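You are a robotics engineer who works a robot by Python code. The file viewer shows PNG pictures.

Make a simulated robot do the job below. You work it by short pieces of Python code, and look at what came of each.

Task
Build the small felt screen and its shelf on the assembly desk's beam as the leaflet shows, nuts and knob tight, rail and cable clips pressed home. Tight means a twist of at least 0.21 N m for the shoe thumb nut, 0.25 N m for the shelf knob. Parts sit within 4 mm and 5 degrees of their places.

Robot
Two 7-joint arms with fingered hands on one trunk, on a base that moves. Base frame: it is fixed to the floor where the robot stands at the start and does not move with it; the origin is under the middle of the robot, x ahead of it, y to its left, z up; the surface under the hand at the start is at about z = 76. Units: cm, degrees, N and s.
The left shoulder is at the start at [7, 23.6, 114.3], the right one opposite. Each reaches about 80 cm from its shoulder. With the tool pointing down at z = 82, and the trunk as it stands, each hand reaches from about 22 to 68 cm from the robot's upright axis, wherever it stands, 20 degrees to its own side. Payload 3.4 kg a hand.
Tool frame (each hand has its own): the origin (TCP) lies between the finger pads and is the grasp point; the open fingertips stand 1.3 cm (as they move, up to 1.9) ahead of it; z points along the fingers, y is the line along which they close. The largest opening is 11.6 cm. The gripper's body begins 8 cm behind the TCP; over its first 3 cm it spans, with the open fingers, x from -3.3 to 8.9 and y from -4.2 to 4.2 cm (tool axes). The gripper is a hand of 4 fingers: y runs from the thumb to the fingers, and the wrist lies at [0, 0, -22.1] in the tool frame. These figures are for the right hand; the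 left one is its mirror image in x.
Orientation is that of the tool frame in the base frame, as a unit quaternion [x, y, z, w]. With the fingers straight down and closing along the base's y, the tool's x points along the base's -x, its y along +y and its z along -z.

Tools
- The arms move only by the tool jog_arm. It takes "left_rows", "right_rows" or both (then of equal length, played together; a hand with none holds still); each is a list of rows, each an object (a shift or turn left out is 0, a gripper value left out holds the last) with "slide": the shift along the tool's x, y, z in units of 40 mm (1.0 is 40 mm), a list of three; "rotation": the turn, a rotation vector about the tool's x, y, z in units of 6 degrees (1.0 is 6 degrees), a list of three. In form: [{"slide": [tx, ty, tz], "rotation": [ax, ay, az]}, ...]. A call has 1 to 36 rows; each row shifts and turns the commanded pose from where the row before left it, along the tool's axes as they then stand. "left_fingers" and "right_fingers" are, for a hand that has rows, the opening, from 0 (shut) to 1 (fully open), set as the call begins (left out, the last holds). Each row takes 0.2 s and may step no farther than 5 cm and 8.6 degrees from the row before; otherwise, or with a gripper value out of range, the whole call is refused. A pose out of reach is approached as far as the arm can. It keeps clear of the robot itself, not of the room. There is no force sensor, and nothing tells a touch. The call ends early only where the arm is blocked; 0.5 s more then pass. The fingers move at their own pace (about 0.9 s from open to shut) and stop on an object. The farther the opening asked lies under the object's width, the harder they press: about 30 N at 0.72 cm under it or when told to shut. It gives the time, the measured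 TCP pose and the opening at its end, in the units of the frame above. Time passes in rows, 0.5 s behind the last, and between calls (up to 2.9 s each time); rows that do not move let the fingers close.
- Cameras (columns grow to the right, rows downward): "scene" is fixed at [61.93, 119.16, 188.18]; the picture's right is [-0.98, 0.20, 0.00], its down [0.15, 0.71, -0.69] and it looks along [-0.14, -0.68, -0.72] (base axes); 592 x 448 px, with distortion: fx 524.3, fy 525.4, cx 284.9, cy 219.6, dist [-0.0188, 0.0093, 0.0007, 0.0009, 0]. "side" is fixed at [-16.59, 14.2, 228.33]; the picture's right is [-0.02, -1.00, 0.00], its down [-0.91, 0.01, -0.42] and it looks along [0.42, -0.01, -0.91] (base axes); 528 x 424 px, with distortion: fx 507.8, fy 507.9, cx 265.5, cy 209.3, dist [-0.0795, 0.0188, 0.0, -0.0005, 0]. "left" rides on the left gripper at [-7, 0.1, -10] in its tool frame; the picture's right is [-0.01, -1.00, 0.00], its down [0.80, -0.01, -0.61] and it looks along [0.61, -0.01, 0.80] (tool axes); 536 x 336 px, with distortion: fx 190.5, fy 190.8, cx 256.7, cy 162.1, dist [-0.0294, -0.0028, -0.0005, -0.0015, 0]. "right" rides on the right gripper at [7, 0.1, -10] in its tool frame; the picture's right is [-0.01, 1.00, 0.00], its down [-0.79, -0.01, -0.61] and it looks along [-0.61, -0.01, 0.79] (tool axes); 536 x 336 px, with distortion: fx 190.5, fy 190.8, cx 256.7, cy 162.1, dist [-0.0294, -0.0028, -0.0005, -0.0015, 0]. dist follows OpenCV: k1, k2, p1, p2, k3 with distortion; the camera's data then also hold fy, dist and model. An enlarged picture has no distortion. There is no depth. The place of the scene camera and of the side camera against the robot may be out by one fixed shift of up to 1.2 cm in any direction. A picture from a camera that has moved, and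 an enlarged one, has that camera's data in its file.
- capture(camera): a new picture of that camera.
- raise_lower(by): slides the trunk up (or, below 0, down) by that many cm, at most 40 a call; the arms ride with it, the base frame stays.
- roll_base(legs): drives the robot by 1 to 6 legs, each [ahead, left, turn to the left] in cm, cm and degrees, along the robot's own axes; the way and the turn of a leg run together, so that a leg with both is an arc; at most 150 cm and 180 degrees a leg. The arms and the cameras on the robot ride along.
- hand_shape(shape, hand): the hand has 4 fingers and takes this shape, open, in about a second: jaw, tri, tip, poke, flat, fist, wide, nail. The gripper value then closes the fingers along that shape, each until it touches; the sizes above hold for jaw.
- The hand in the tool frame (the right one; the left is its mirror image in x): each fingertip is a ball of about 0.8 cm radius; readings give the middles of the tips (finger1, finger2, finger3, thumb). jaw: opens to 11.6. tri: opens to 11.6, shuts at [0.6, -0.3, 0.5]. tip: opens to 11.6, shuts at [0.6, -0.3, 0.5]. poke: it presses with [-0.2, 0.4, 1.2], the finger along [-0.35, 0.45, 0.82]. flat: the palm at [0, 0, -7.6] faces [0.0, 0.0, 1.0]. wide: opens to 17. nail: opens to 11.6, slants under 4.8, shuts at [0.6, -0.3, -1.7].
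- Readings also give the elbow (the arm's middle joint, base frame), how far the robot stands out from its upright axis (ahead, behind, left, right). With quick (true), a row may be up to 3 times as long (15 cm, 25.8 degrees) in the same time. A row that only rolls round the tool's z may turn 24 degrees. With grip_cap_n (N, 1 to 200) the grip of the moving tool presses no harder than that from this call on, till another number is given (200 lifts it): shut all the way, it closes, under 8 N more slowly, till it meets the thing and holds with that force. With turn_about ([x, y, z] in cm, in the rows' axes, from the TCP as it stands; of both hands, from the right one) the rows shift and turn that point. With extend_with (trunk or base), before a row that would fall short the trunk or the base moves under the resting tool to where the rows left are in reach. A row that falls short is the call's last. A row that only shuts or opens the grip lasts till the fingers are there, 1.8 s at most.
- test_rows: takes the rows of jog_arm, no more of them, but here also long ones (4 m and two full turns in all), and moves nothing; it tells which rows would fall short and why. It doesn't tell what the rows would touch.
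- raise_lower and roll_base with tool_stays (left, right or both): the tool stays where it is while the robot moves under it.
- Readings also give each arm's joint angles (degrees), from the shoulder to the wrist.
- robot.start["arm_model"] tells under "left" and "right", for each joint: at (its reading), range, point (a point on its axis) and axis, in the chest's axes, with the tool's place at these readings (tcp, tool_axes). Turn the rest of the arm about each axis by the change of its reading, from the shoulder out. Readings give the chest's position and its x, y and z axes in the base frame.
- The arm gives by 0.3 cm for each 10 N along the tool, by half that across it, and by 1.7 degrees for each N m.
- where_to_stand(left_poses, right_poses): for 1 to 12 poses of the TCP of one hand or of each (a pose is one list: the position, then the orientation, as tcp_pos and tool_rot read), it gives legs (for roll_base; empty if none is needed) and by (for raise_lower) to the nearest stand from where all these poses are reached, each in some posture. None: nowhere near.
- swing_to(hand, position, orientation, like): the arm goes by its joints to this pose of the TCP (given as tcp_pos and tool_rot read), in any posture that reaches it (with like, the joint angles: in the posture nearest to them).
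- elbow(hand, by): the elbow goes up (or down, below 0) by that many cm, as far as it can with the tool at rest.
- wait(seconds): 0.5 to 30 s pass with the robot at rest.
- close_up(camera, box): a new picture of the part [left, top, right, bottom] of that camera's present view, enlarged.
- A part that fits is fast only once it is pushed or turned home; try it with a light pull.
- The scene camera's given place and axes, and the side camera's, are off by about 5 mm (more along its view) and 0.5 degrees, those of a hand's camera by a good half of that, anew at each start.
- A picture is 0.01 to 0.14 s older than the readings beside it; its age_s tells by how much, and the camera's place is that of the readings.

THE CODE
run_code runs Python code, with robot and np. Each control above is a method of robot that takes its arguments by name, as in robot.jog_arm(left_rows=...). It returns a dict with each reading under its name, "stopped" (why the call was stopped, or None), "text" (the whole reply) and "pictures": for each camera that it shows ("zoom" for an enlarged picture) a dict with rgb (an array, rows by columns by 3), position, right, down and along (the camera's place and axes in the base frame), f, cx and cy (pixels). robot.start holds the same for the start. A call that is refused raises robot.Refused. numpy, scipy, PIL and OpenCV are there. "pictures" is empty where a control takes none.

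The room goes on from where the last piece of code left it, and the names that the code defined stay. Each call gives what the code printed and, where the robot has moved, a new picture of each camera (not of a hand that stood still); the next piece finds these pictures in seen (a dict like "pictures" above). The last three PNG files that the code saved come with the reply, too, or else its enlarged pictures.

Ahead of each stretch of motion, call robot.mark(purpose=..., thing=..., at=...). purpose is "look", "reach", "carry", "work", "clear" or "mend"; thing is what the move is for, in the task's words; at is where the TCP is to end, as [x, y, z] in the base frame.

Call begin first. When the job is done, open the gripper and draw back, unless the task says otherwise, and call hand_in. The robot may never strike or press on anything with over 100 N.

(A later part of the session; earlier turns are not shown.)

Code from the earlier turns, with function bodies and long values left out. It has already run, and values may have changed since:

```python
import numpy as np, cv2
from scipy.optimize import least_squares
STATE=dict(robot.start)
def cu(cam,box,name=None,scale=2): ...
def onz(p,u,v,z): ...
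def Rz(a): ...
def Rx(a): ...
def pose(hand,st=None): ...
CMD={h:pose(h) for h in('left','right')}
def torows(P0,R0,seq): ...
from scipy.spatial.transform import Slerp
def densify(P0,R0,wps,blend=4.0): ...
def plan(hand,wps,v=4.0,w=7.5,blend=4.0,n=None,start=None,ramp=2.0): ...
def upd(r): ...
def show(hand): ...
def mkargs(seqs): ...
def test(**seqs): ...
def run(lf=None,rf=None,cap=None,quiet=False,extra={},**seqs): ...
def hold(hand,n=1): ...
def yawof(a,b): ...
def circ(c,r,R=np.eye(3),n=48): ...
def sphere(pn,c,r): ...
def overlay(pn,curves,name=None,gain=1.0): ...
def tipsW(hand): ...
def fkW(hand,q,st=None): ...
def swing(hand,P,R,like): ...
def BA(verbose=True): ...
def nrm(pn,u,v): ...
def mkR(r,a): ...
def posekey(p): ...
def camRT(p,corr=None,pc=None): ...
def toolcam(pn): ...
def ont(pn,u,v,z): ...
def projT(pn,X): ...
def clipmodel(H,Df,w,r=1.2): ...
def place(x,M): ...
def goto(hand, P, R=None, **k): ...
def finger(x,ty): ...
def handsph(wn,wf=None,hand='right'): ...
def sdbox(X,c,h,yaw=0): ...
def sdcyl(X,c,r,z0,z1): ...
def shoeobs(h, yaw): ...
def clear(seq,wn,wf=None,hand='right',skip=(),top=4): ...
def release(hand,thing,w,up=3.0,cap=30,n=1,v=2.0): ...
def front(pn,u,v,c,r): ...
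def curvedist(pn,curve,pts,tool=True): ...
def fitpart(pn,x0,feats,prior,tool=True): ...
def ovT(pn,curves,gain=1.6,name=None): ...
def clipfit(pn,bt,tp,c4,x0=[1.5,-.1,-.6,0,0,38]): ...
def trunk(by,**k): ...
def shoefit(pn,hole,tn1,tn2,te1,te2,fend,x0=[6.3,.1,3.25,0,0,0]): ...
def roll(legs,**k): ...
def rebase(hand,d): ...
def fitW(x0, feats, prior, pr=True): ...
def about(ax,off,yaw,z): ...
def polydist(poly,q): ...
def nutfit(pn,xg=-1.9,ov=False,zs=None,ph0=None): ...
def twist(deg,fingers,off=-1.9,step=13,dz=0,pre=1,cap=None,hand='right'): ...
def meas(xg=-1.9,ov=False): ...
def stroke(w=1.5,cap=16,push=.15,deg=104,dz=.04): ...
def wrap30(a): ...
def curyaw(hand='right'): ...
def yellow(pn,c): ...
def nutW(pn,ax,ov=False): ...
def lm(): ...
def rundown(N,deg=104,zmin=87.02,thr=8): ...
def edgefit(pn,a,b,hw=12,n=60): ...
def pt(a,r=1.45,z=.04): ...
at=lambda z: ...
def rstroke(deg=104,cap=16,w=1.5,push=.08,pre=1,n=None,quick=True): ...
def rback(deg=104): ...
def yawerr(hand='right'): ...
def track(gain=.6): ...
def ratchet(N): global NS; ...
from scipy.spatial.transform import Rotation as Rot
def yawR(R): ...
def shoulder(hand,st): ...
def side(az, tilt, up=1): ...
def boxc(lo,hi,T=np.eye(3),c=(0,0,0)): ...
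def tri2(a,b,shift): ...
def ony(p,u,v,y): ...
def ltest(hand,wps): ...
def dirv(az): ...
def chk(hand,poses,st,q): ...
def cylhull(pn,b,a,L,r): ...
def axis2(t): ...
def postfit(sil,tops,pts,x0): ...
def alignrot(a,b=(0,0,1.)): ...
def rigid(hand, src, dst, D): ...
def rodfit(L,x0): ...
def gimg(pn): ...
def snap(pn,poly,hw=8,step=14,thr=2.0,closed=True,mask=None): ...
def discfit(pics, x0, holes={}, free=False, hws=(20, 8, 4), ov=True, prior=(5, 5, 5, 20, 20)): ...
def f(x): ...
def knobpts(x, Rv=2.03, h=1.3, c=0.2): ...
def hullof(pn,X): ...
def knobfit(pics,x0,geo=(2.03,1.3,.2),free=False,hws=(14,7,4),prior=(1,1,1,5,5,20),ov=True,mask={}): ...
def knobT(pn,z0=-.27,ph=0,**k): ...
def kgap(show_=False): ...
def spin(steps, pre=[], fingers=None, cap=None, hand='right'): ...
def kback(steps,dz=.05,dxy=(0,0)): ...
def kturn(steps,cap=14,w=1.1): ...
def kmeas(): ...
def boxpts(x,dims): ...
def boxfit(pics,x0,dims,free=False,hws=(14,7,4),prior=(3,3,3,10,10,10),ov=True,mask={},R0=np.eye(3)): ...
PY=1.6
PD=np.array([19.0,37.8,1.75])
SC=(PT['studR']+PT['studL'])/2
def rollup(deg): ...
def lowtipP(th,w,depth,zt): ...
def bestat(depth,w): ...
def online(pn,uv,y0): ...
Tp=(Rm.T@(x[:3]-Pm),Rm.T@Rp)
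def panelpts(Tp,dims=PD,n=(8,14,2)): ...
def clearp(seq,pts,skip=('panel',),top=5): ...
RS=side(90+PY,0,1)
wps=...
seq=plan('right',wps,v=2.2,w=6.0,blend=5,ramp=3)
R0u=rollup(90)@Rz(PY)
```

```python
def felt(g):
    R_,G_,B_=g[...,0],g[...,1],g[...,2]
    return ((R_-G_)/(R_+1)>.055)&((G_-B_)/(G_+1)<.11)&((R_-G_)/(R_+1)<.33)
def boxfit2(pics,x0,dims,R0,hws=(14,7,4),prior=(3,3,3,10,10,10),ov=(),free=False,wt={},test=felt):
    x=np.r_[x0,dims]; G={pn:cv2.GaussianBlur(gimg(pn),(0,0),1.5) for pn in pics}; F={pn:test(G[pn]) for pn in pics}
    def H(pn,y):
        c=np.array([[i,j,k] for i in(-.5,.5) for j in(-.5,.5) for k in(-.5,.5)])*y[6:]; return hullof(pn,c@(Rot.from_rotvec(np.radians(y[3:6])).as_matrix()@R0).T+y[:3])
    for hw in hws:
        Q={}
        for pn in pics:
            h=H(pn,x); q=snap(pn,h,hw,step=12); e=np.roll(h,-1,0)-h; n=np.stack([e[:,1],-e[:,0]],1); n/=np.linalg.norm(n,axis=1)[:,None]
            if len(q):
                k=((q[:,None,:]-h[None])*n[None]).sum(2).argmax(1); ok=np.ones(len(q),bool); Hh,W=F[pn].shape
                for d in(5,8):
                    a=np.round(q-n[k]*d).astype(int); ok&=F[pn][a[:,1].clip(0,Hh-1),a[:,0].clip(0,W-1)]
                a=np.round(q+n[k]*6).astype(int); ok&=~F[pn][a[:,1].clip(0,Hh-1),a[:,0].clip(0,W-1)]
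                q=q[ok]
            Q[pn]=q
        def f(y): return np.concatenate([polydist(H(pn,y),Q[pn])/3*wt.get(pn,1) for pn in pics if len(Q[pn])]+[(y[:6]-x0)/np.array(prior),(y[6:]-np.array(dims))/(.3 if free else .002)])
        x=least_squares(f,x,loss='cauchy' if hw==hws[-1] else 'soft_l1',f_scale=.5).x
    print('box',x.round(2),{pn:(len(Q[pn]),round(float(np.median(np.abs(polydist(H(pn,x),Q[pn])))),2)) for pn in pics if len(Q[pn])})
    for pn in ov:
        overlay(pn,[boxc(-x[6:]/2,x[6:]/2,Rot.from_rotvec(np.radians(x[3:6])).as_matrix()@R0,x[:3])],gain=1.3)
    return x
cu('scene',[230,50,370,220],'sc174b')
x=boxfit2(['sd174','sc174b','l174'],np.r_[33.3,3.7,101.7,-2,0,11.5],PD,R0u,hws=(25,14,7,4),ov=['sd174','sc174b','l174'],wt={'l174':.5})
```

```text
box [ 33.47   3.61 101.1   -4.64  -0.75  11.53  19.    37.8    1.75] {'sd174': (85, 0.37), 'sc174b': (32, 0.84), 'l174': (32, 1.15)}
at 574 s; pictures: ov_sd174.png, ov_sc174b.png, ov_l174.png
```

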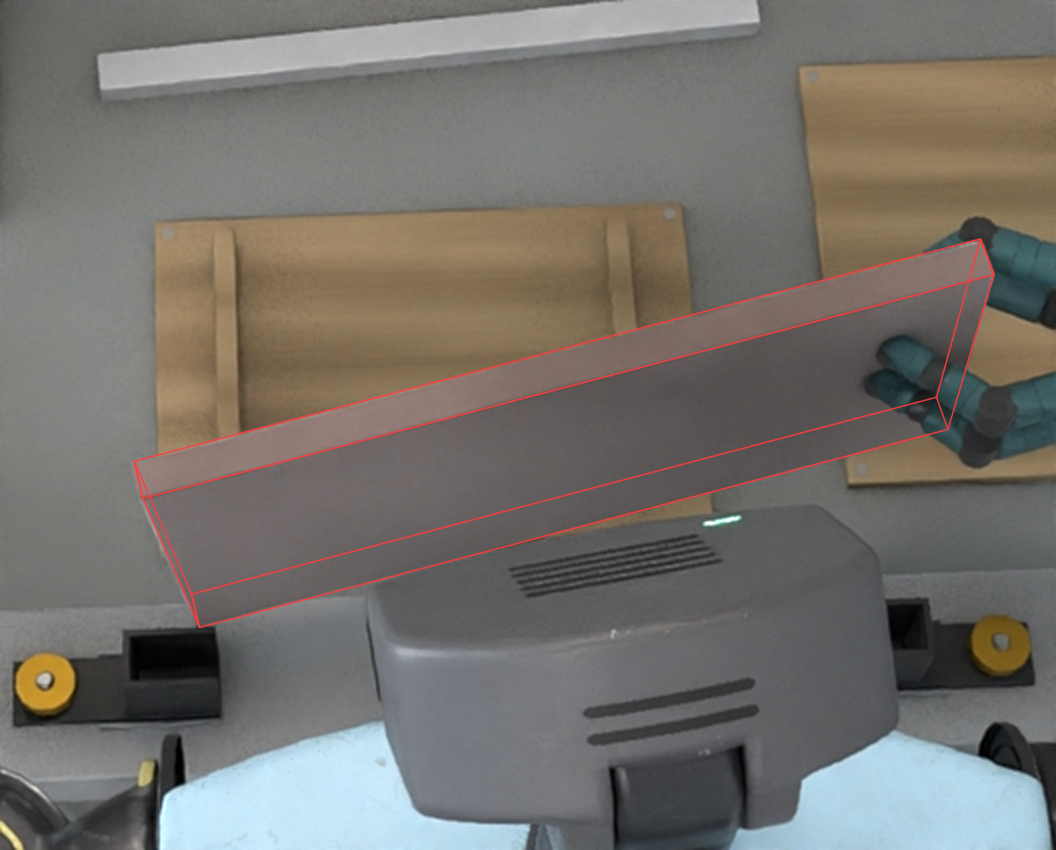

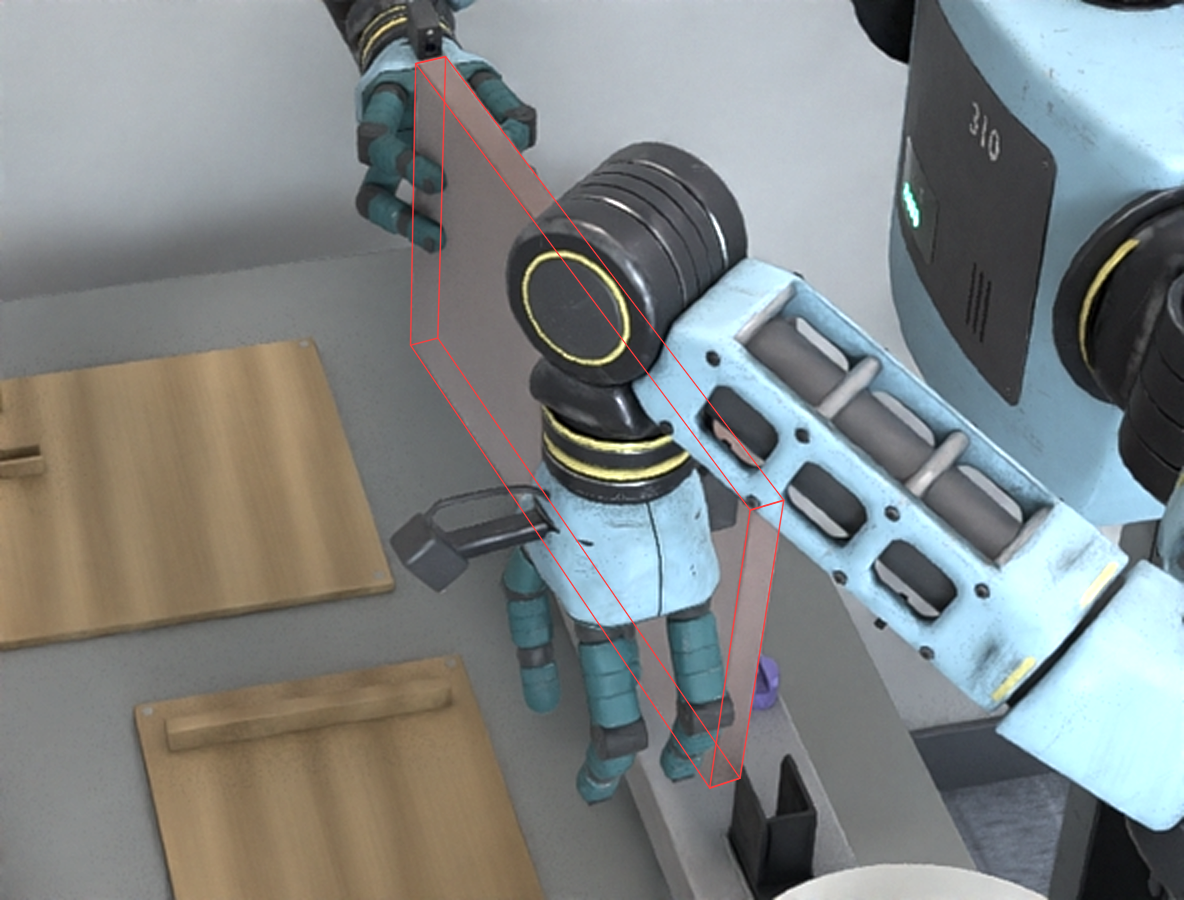

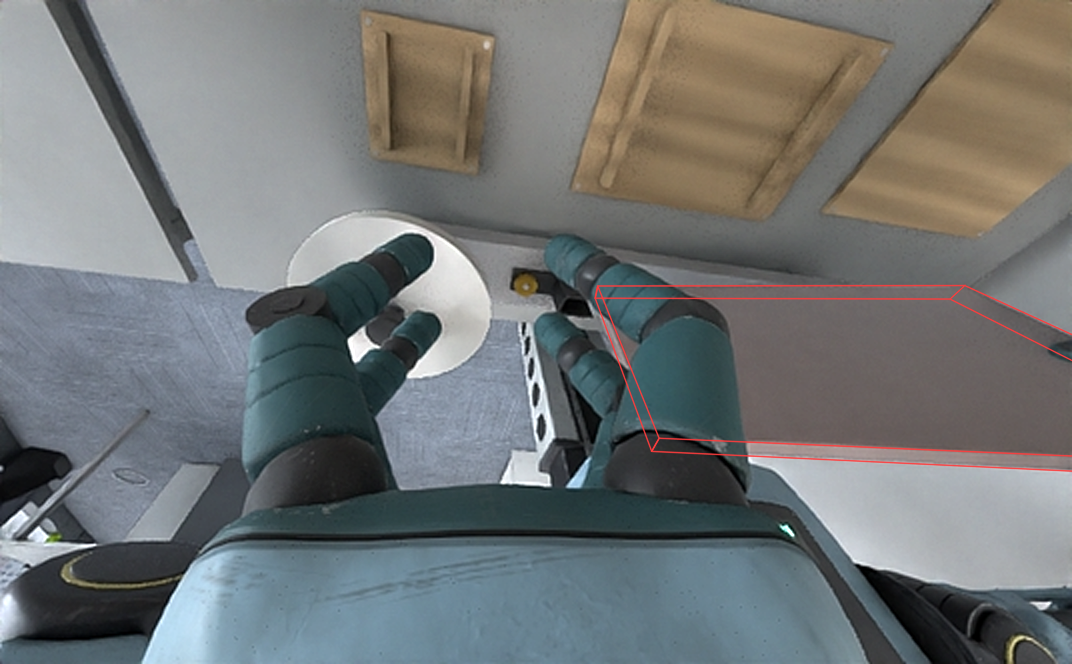

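```python
Rerr=Rot.from_rotvec(np.radians(x[3:6])).as_matrix()
Pm,Rm=pose('right'); Tp=(Rm.T@(x[:3]-Pm),Rm.T@Rerr@R0u); print(Tp)
print('SC',SC)
D=Rerr.T
Ph,Rh=rigid('right',x[:3],np.r_[SC[:2],90.3+9.5+1.5],D); print(Ph,Rh.round(3))
st=np.r_[STATE['robot x, y, heading'],STATE['chest position'][2]]
for dz in(0,5,7):
    print(dz); chk('right',[(Ph,Rh),(Ph-[0,0,6.2],Rh)],st+[0,0,0,dz],np.array(STATE['right_joint angles']))
print(clear([(Ph-[0,0,6.3],Rh)],2.0,skip=('panel',)))
print(clearp([pose('right')],panelpts(Tp,n=(20,39,2))))
print({k:v for k,v in STATE.items() if 'stand' in k or 'out' in k})
```

```text
(array([ 3.98,  2.11, 14.79]), array([[-1.  ,  0.08,  0.  ],
       [ 0.02,  0.2 ,  0.98],
       [ 0.08,  0.98, -0.2 ]]))
SC [27.46  5.06 87.38]
[ 27.01 -10.03 103.97] [[-0.01 -0.98  0.17]
 [ 0.08  0.17  0.98]
 [-1.    0.02  0.08]]
0
    [ 27. -10. 104.] e 0.00 m 1 [ 25. 112. -72. 143.  21.  57. -59.] elbow [  6. -45. 124.]
    [ 27.  -10.   97.8] e 0.00 m 10 [  9. 101. -65. 134.  19.  56. -66.] elbow [  9. -46. 119.]
5
    [ 27. -10. 104.] e 0.00 m 8 [ 11. 104. -66. 136.  20.  56. -66.] elbow [  9. -46. 125.]
    [ 27.  -10.   97.8] e 0.00 m 19 [  3.  92. -64. 125.  14.  56. -67.] elbow [ 10. -46. 119.]
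7
    [ 27. -10. 104.] e 0.00 m 11 [  8. 100. -65. 133.  18.  56. -67.] elbow [ 10. -46. 125.]
    [ 27.  -10.   97.8] e 0.00 m 23 [  2.  88. -64. 121.  12.  57. -67.] elbow [ 10. -46. 120.]
[('nut2', 0.29), ('studR', 1.74), ('sh2', 2.03), ('beam', 2.27)]
[('sh1', 0.1), ('beam', 5.03), ('clipB', 6.67), ('sh2', 6.73), ('nut1', 7.04)]
{'stands out': [47.1, 26.3, 56.1, 57.4], "left joints allow a turn about the tool's z of": [130.0, -200.0], "right joints allow a turn about the tool's z of": [190.0, -150.0]}
at 574 s; pictures: none, as the robot has not moved
```

```python
robot.mark(purpose='carry',thing='felt panel',at=[float(v) for v in Ph])
trunk(6)
seq=plan('right',[(np.array([29.5,-10.4,107.0]),Slerp([0,1],Rot.from_matrix([CMD['right'][1],Rh]))(0.8).as_matrix()),(Ph+[0,0,0.3],Rh)],v=1.4,w=2.0,blend=3,ramp=3)
print(len(seq),clearp(seq,panelpts(Tp,n=(20,39,2))))
r=test(right=seq)
run(right=seq)
cu('left',[0,0,536,336],'l175')
cu('scene',[255,70,385,235],'sc175')
cu('side',[200,200,390,320],'sd175')
```

```text
left t 575.6 P [ 39.55  36.42 115.86] err [-0.05 -0.16  0.07] rot err(base) [-0.01  0.11 -0.  ] w 4.26 stopped None
   q [97.7, 74.7, -67.7, 116.6, -73.7, 115.2, -34.2] elbow [18.66, 54.18, 124.35] chest [2.22, 4.84, 121.95]
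   tips [[-1.84, 2.92, 0.48], [1.95, 2.9, 0.44], [1.87, -2.85, 0.43], [-1.84, -2.87, 0.42]]
right t 575.6 P [ 35.95 -11.15 110.89] err [-0.05 -0.15 -0.11] rot err(base) [0.11 0.12 0.  ] w 2.13 stopped None
   q [35.3, 92.1, -57.8, 122.6, 0.7, 60.7, -22.8] elbow [11.12, -46.15, 121.76] chest [2.22, 4.84, 121.95]
   tips [[1.95, 0.74, 0.26], [-1.88, 0.73, 0.28], [-1.91, -2.01, 0.52], [1.76, -2.12, 0.49]]
12 [('sh1', 1.63), ('sh2', 1.71), ('nut2', 4.87), ('clipB', 5.1), ('clipA', 5.13)]
every row is in reach
right fingertips at the last pose, as now bent (base frame): [[26.3, -9.6, 102.4], [26.3, -9.8, 106.2], [29.0, -10.1, 106.1], [29.1, -9.9, 102.4]]
right t 578.5 P [ 26.98 -10.2  104.33] err [-0.03 -0.17  0.06] rot err(base) [ 0.11 -0.06 -0.23] w 2.1 stopped None
   q [24.3, 102.3, -79.7, 135.7, 16.0, 55.7, -64.0] elbow [8.19, -45.94, 124.96] chest [2.17, 4.85, 121.95]
   tips [[1.95, 0.74, 0.26], [-1.88, 0.73, 0.28], [-1.91, -2.01, 0.52], [1.76, -2.12, 0.49]]
at 579 s; pictures: scene, right, left, side, l175.png, sc175.png, sd175.png
```

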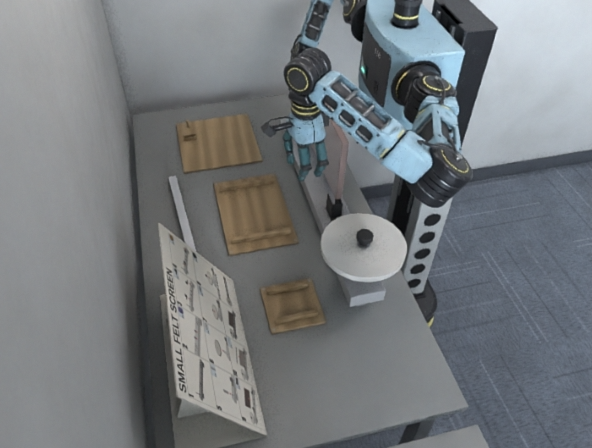

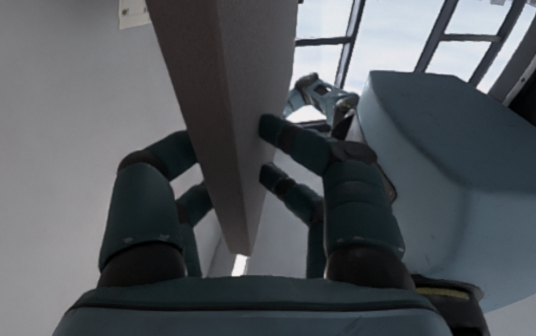

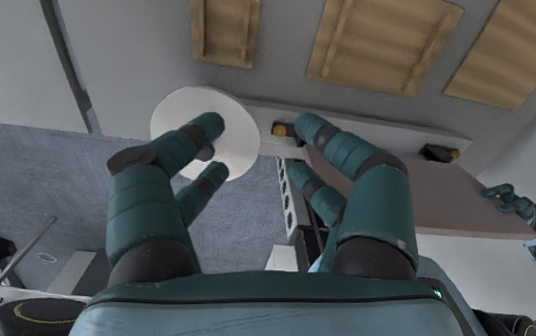

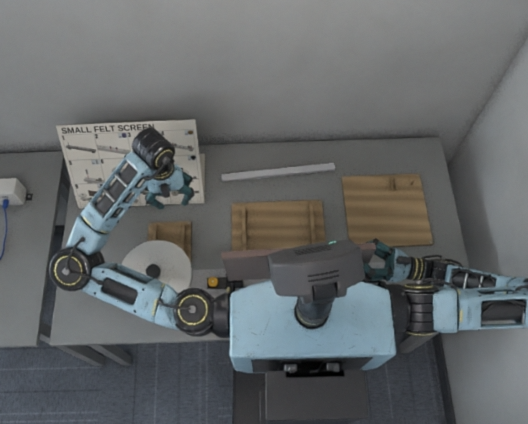

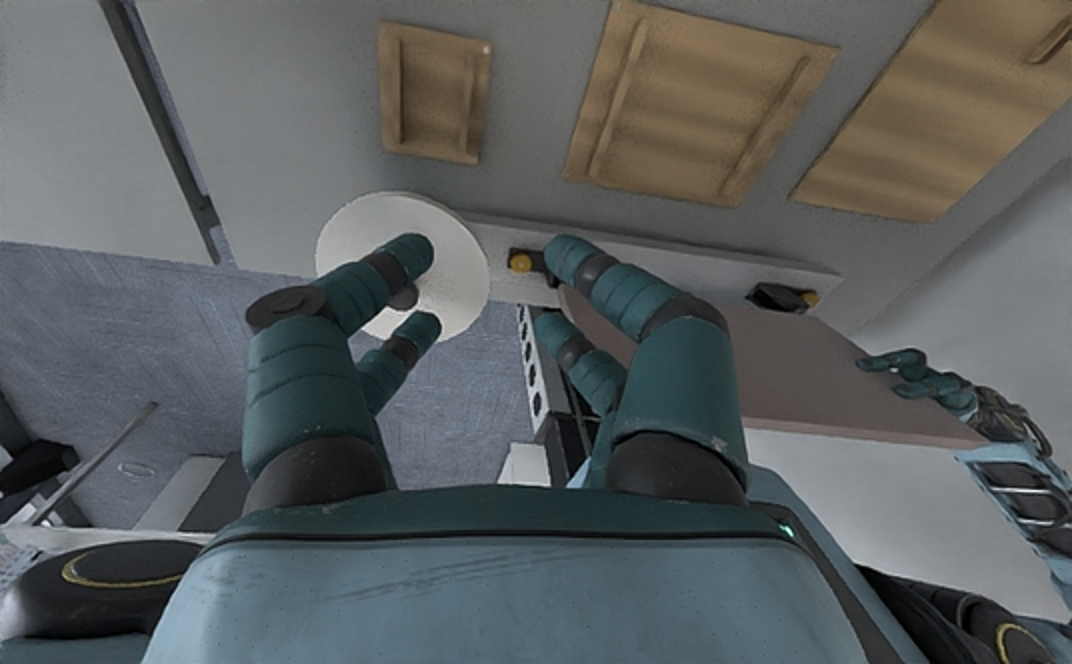

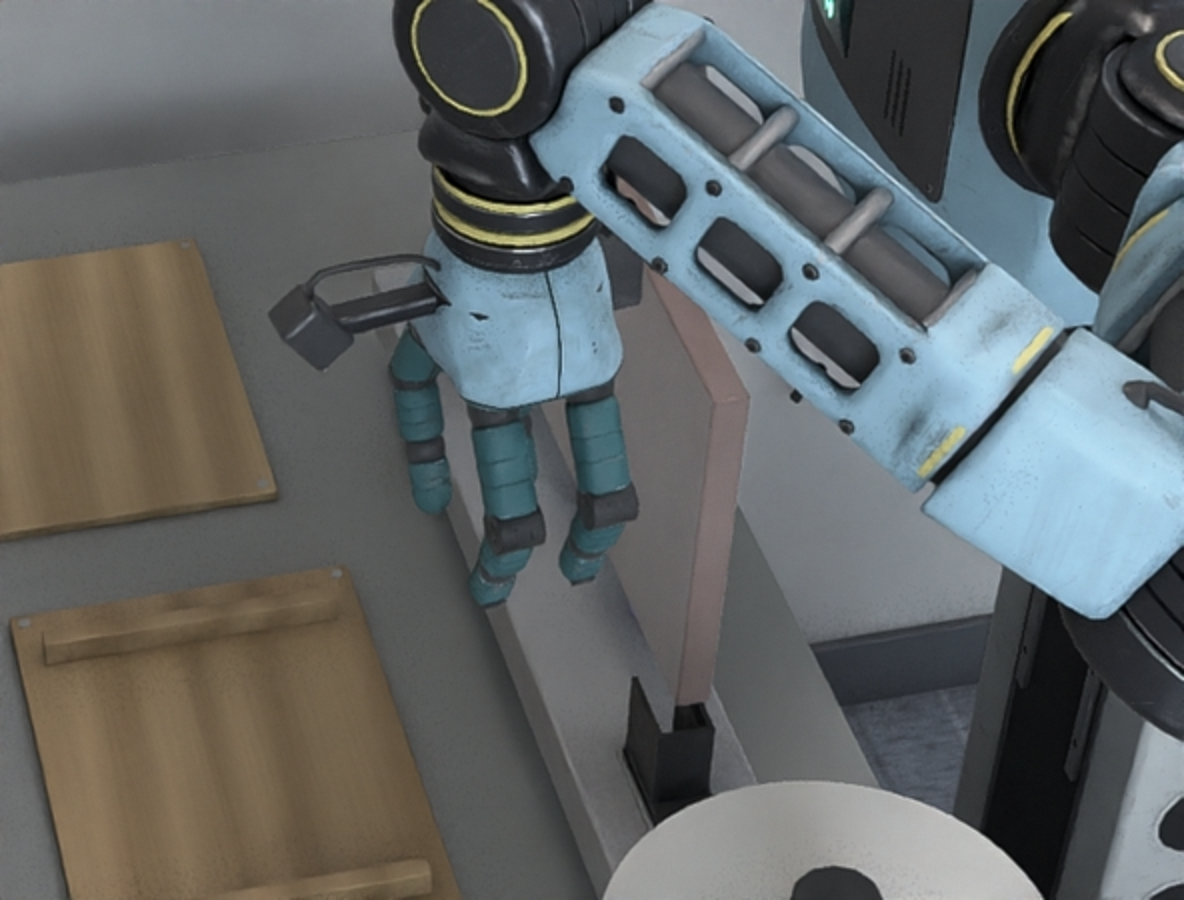

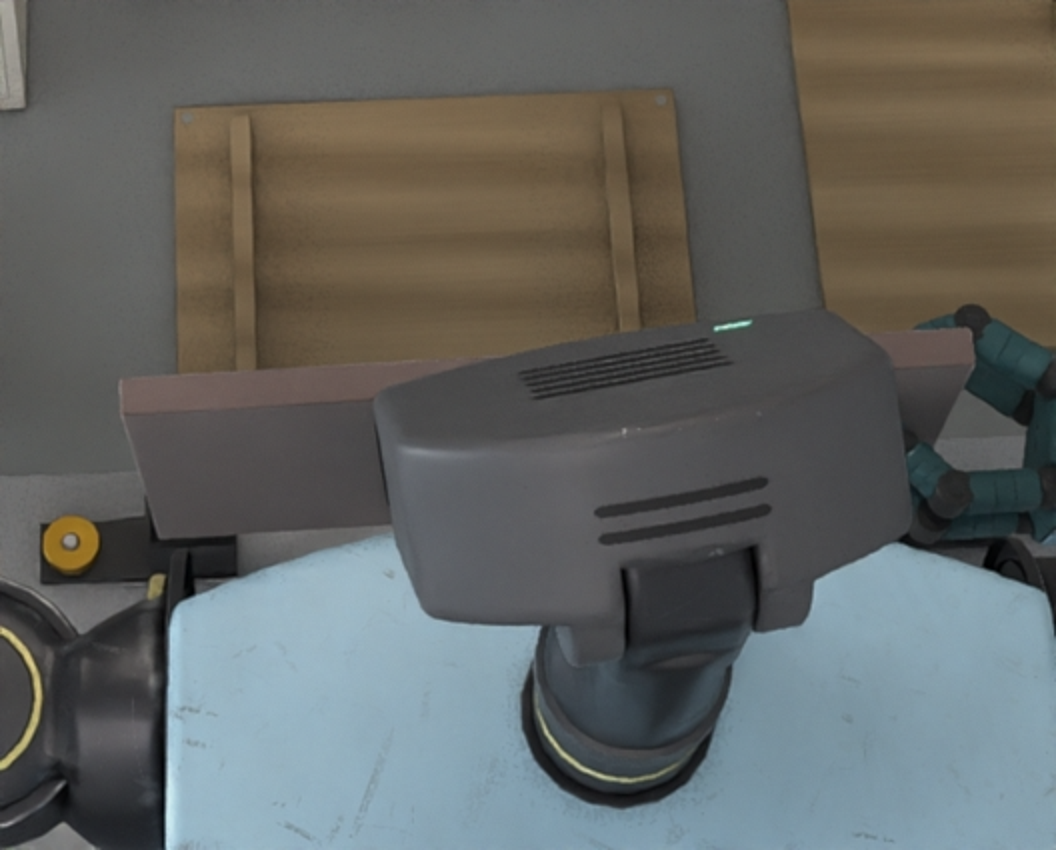

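```python
cu('left',[350,115,530,228],'l175b')
cu('scene',[290,170,389,245],'sc175b')
cu('side',[200,245,288,316],'sd175b')
x=boxfit2(['sd175','sc175','l175b'],np.r_[SC[0]-.3,SC[1],101.5,0,0,0.5],PD,R0u,hws=(14,7,4),wt={'l175b':.5})
def pocket(side_):
    # outer box of the pocket; side_=+1 left, -1 right
    Rb=Rz(1.62); c=np.r_[SC[:2],0]; L=23.6
    y0,y1=sorted([side_*(L-4.0),side_*(L-8.5)])
    return boxc([-1.43,y0,85.3],[1.43,y1,90.3],Rb,c)
Rf=Rot.from_rotvec(np.radians(x[3:6])).as_matrix()@R0u
for pn in['l175b','sc175b','sd175b']: overlay(pn,[boxc(-x[6:]/2,x[6:]/2,Rf,x[:3]),pocket(1),pocket(-1)],gain=1.6)
def rep(x):
    Rf=Rot.from_rotvec(np.radians(x[3:6])).as_matrix()@R0u
    for nm,s in(('left',1),('right',-1)):
        for tb,t in(('bottom',-1),('top',1)):
            q=x[:3]+Rf@[t*9.5,s*18.9,0]; print(nm,tb,(Rz(-1.62)@(q-np.r_[SC[:2],0])-[0,s*18.9,0]).round(2))
rep(x)
```

```text
box [ 27.12   5.06 101.43  -1.72   0.03   0.57  19.    37.8    1.75] {'sd175': (33, 0.4), 'sc175': (39, 0.32), 'l175b': (9, 0.23)}
left bottom [-0.53 -0.28 91.36]
left top [ -0.51   0.29 110.35]
right bottom [-0.17 -0.26 92.5 ]
right top [ -0.15   0.31 111.49]
at 579 s; pictures: ov_l175b.png, ov_sc175b.png, ov_sd175b.png
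```

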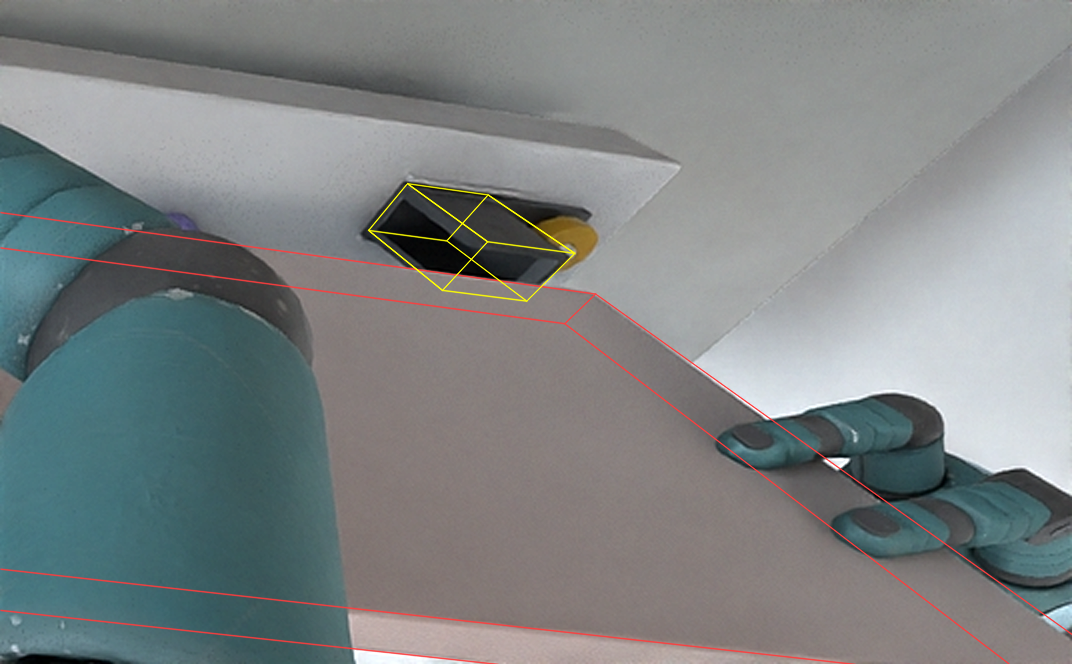

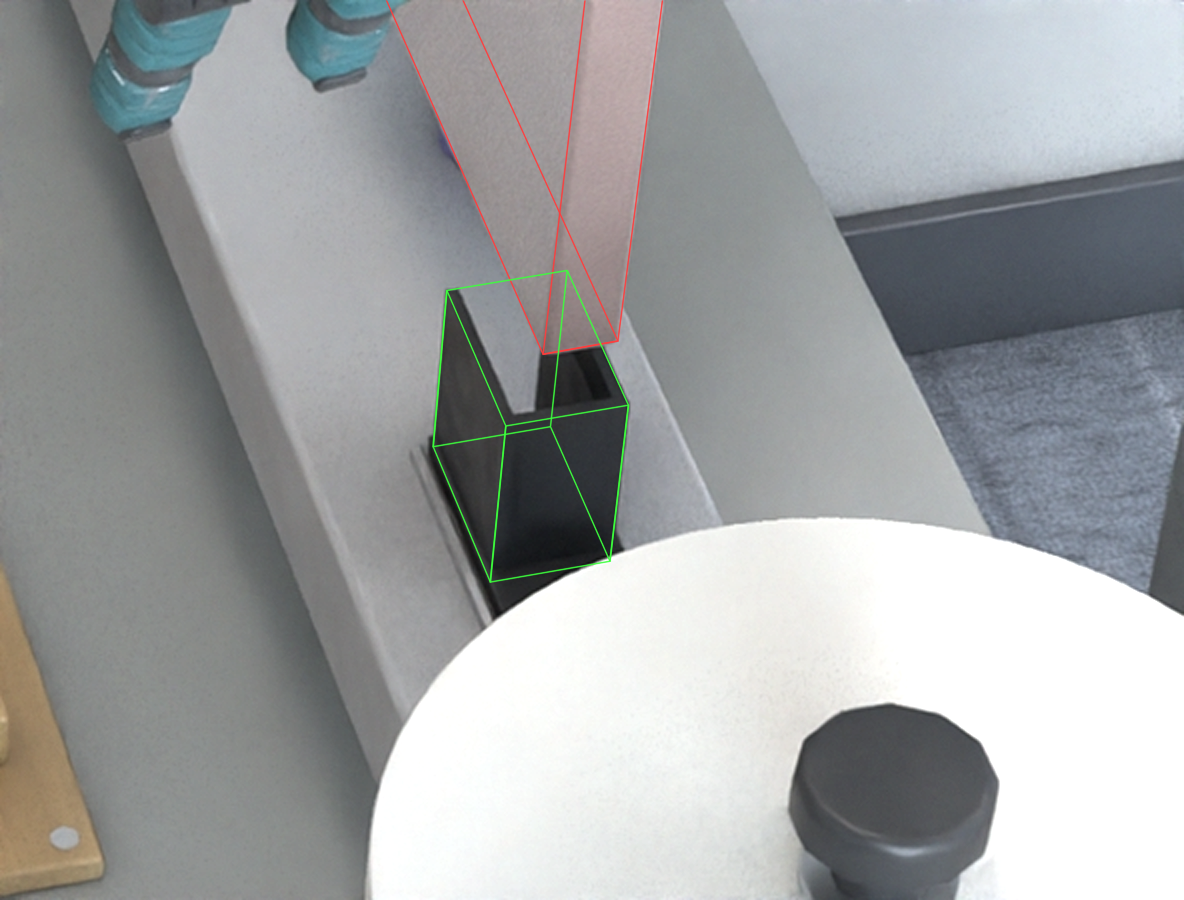

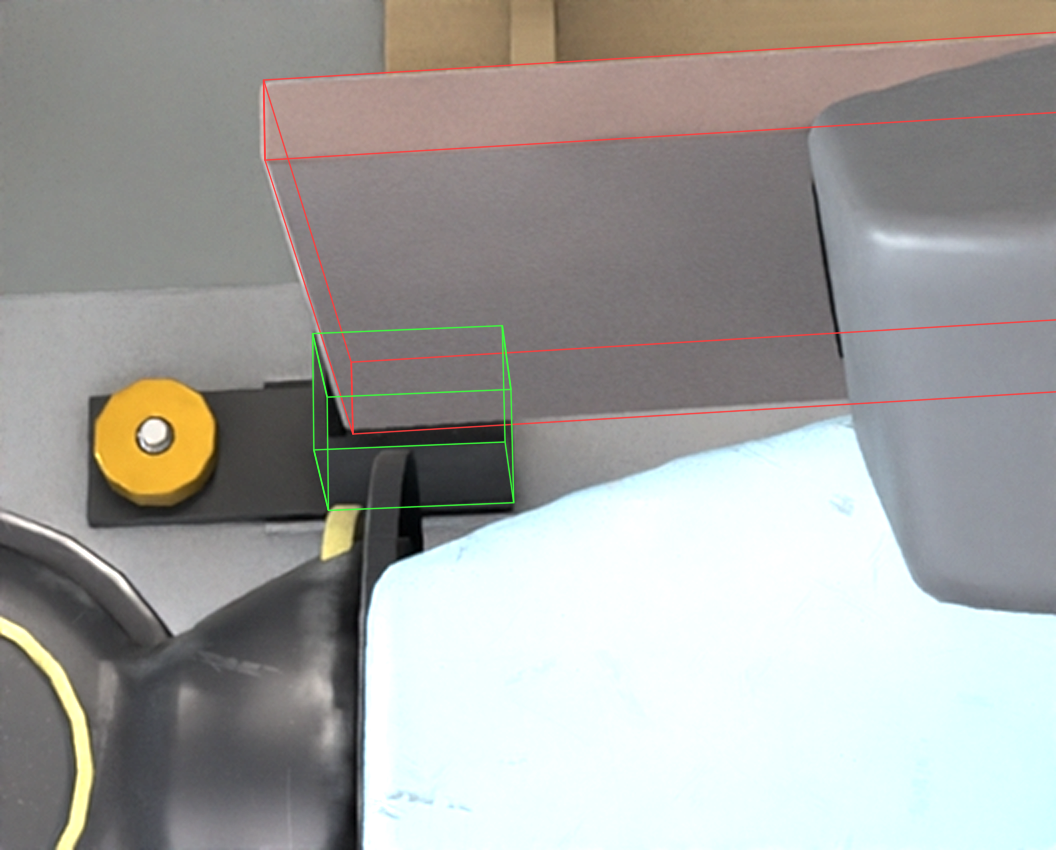

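```python
PD=np.array([19.0,38.0,1.8])
def fixto(x,zb,dy=0.0,droop=0.0):
    Rerr=Rot.from_rotvec(np.radians(x[3:6])).as_matrix()
    return rigid('right',x[:3],np.r_[SC[0],SC[1]+dy,zb+9.5],Rx(-droop)@Rerr.T)
P1,R1=fixto(x,91.0,dy=0.0,droop=-0.2); print(P1,CMD['right'][0])
robot.mark(purpose='carry',thing='felt panel',at=[float(v) for v in P1])
run(right=plan('right',[(P1,R1)],v=.6,w=.8))
def look(k,x0):
    cu('left',[350,115,530,228],f'l{k}'); cu('scene',[270,110,400,240],f'sc{k}'); cu('side',[205,225,385,315],f'sd{k}')
    cu('scene',[290,170,389,245],f'sc{k}b')
    x=boxfit2([f'sd{k}',f'sc{k}',f'l{k}'],x0,PD,R0u,hws=(14,7,4),wt={f'l{k}':.5}); rep(x)
    Rf=Rot.from_rotvec(np.radians(x[3:6])).as_matrix()@R0u
    for pn in[f'l{k}',f'sc{k}b',f'sd{k}']: overlay(pn,[boxc(-x[6:]/2,x[6:]/2,Rf,x[:3]),pocket(1),pocket(-1)],gain=1.6)
    return x
x=look(176,np.r_[SC[0],SC[1],100.4,0,0,0])
```

```text
[ 27.19 -10.12 102.83] [ 27.01 -10.03 104.27]
right t 580.0 P [ 27.23 -10.15 102.9 ] err [ 0.04 -0.03  0.07] rot err(base) [-0.02  0.13 -0.18] w 2.1 stopped None
   q [23.3, 98.4, -81.0, 132.2, 16.4, 56.9, -66.0] elbow [8.92, -46.32, 123.45] chest [2.17, 4.85, 121.95]
   tips [[1.95, 0.74, 0.26], [-1.88, 0.73, 0.28], [-1.91, -2.01, 0.52], [1.82, -1.95, 0.41]]
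box [ 27.52   5.07 100.36   0.11  -0.03  -0.42  19.    38.     1.8 ] {'sd176': (30, 0.86), 'sc176': (49, 0.39), 'l176': (46, 0.87)}
left bottom [ 0.21  0.03 90.89]
left top [  0.2   -0.01 109.89]
right bottom [-0.08  0.03 90.82]
right top [ -0.09  -0.   109.82]
at 580 s; pictures: scene, right, side, ov_l176.png, ov_sc176b.png, ov_sd176.png
```

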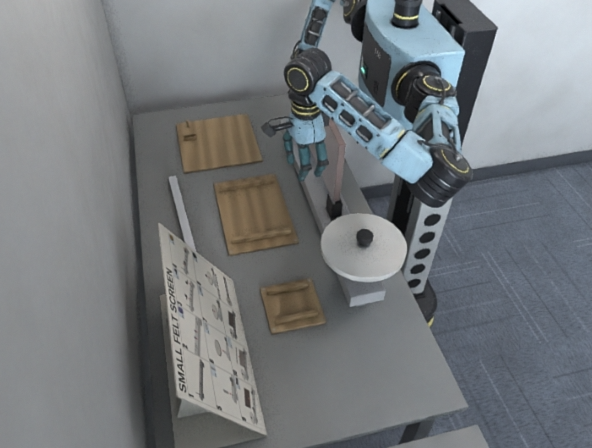

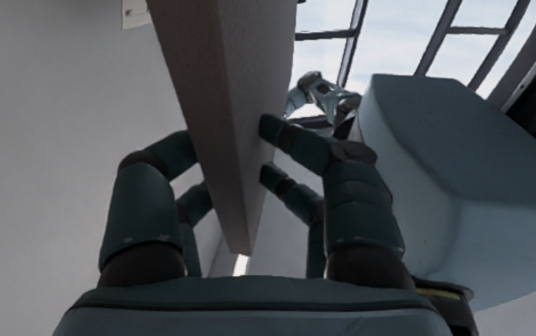

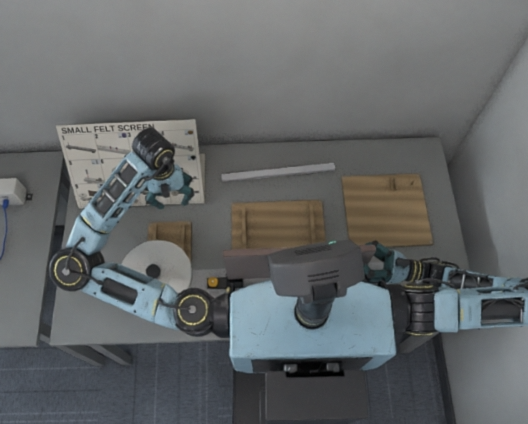

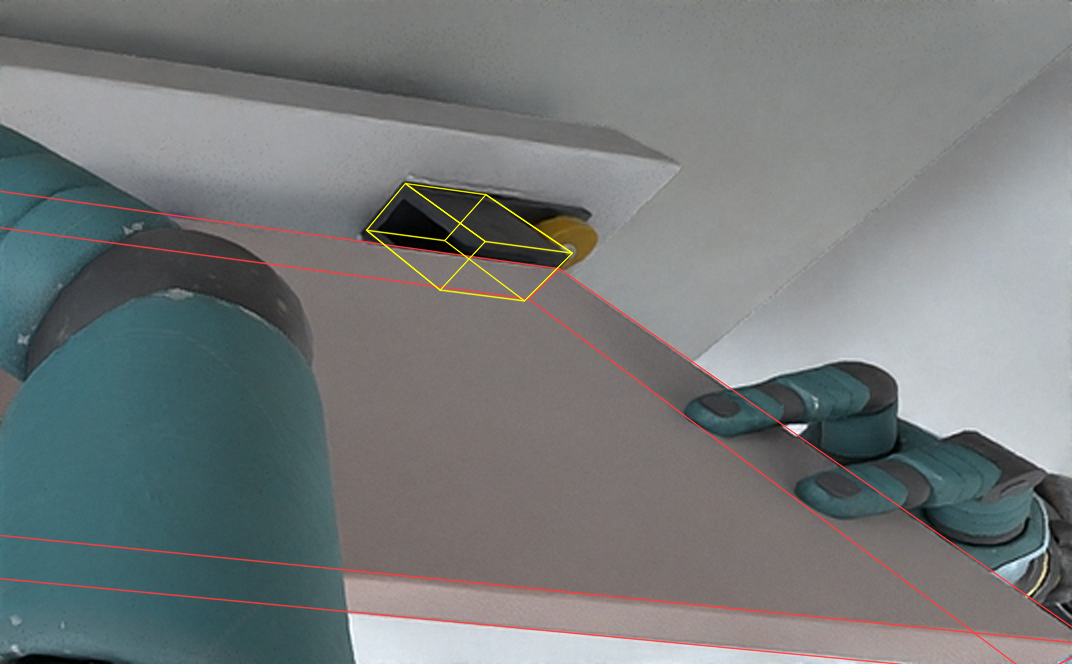

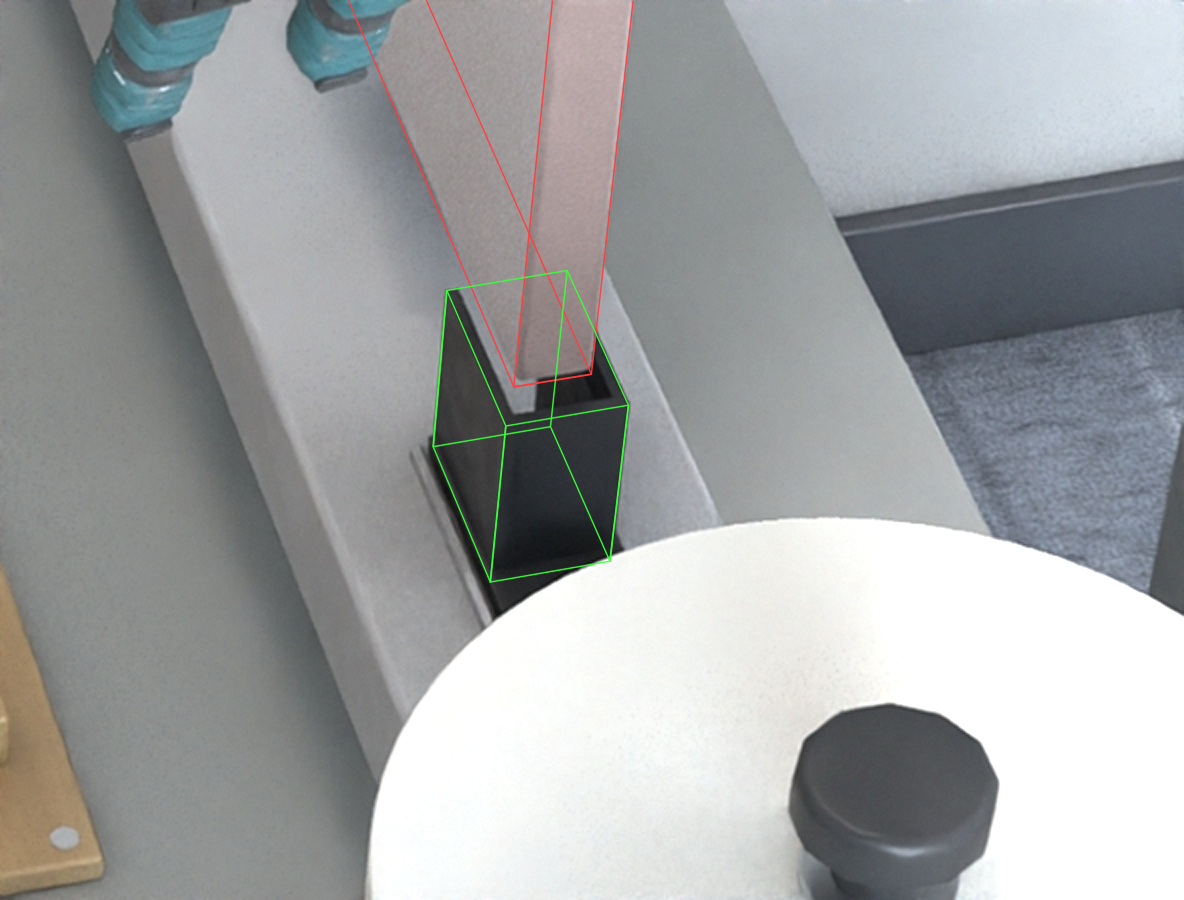

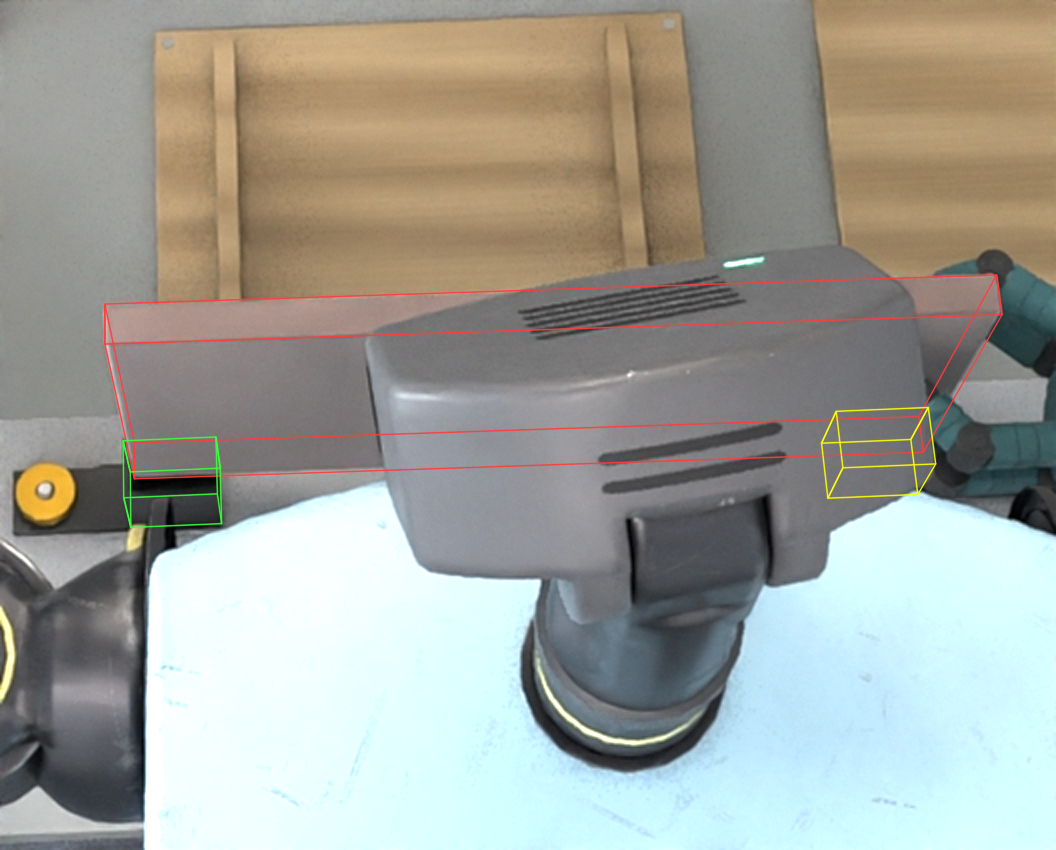

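```python
P0,R0=CMD['right']; R1=Rz(0.32)@R0; P1=P0+[0.04,-0.03,0]
robot.mark(purpose='carry',thing='felt panel',at=[float(v) for v in P1-[0,0,5.3]])
seq=[(P1-[0,0,.1],R1),(P1-[0,0,.25],R1),(P1-[0,0,.5],R1),(P1-[0,0,.8],R1),(P1-[0,0,1.2],R1),(P1-[0,0,1.7],R1),(P1-[0,0,2.2],R1),(P1-[0,0,2.6],R1)]
run(right=seq)
x=look(177,np.r_[SC[0],SC[1],97.8,0,0,0])
```

```text
right t 583.1 P [ 27.05 -10.27 100.13] err [-0.18 -0.12 -0.1 ] rot err(base) [ 0.68  0.18 -0.39] w 2.1 stopped None
   q [21.8, 92.9, -82.2, 126.9, 15.5, 58.1, -68.0] elbow [9.69, -46.49, 120.96] chest [2.14, 4.64, 121.9]
   tips [[1.96, 0.77, 0.26], [-1.99, 0.82, 0.41], [-1.9, -2.02, 0.4], [1.82, -1.95, 0.41]]
box [27.76  5.28 98.74  4.06  0.46 -1.47 19.   38.    1.8 ] {'sd177': (27, 0.8), 'sc177': (53, 0.41), 'l177': (52, 0.86)}
left bottom [ 0.75  0.84 90.6 ]
left top [  0.84  -0.51 109.55]
right bottom [-0.24  0.94 87.92]
right top [ -0.15  -0.41 106.87]
at 583 s; pictures: scene, right, side, ov_l177.png, ov_sc177b.png, ov_sd177.png
```

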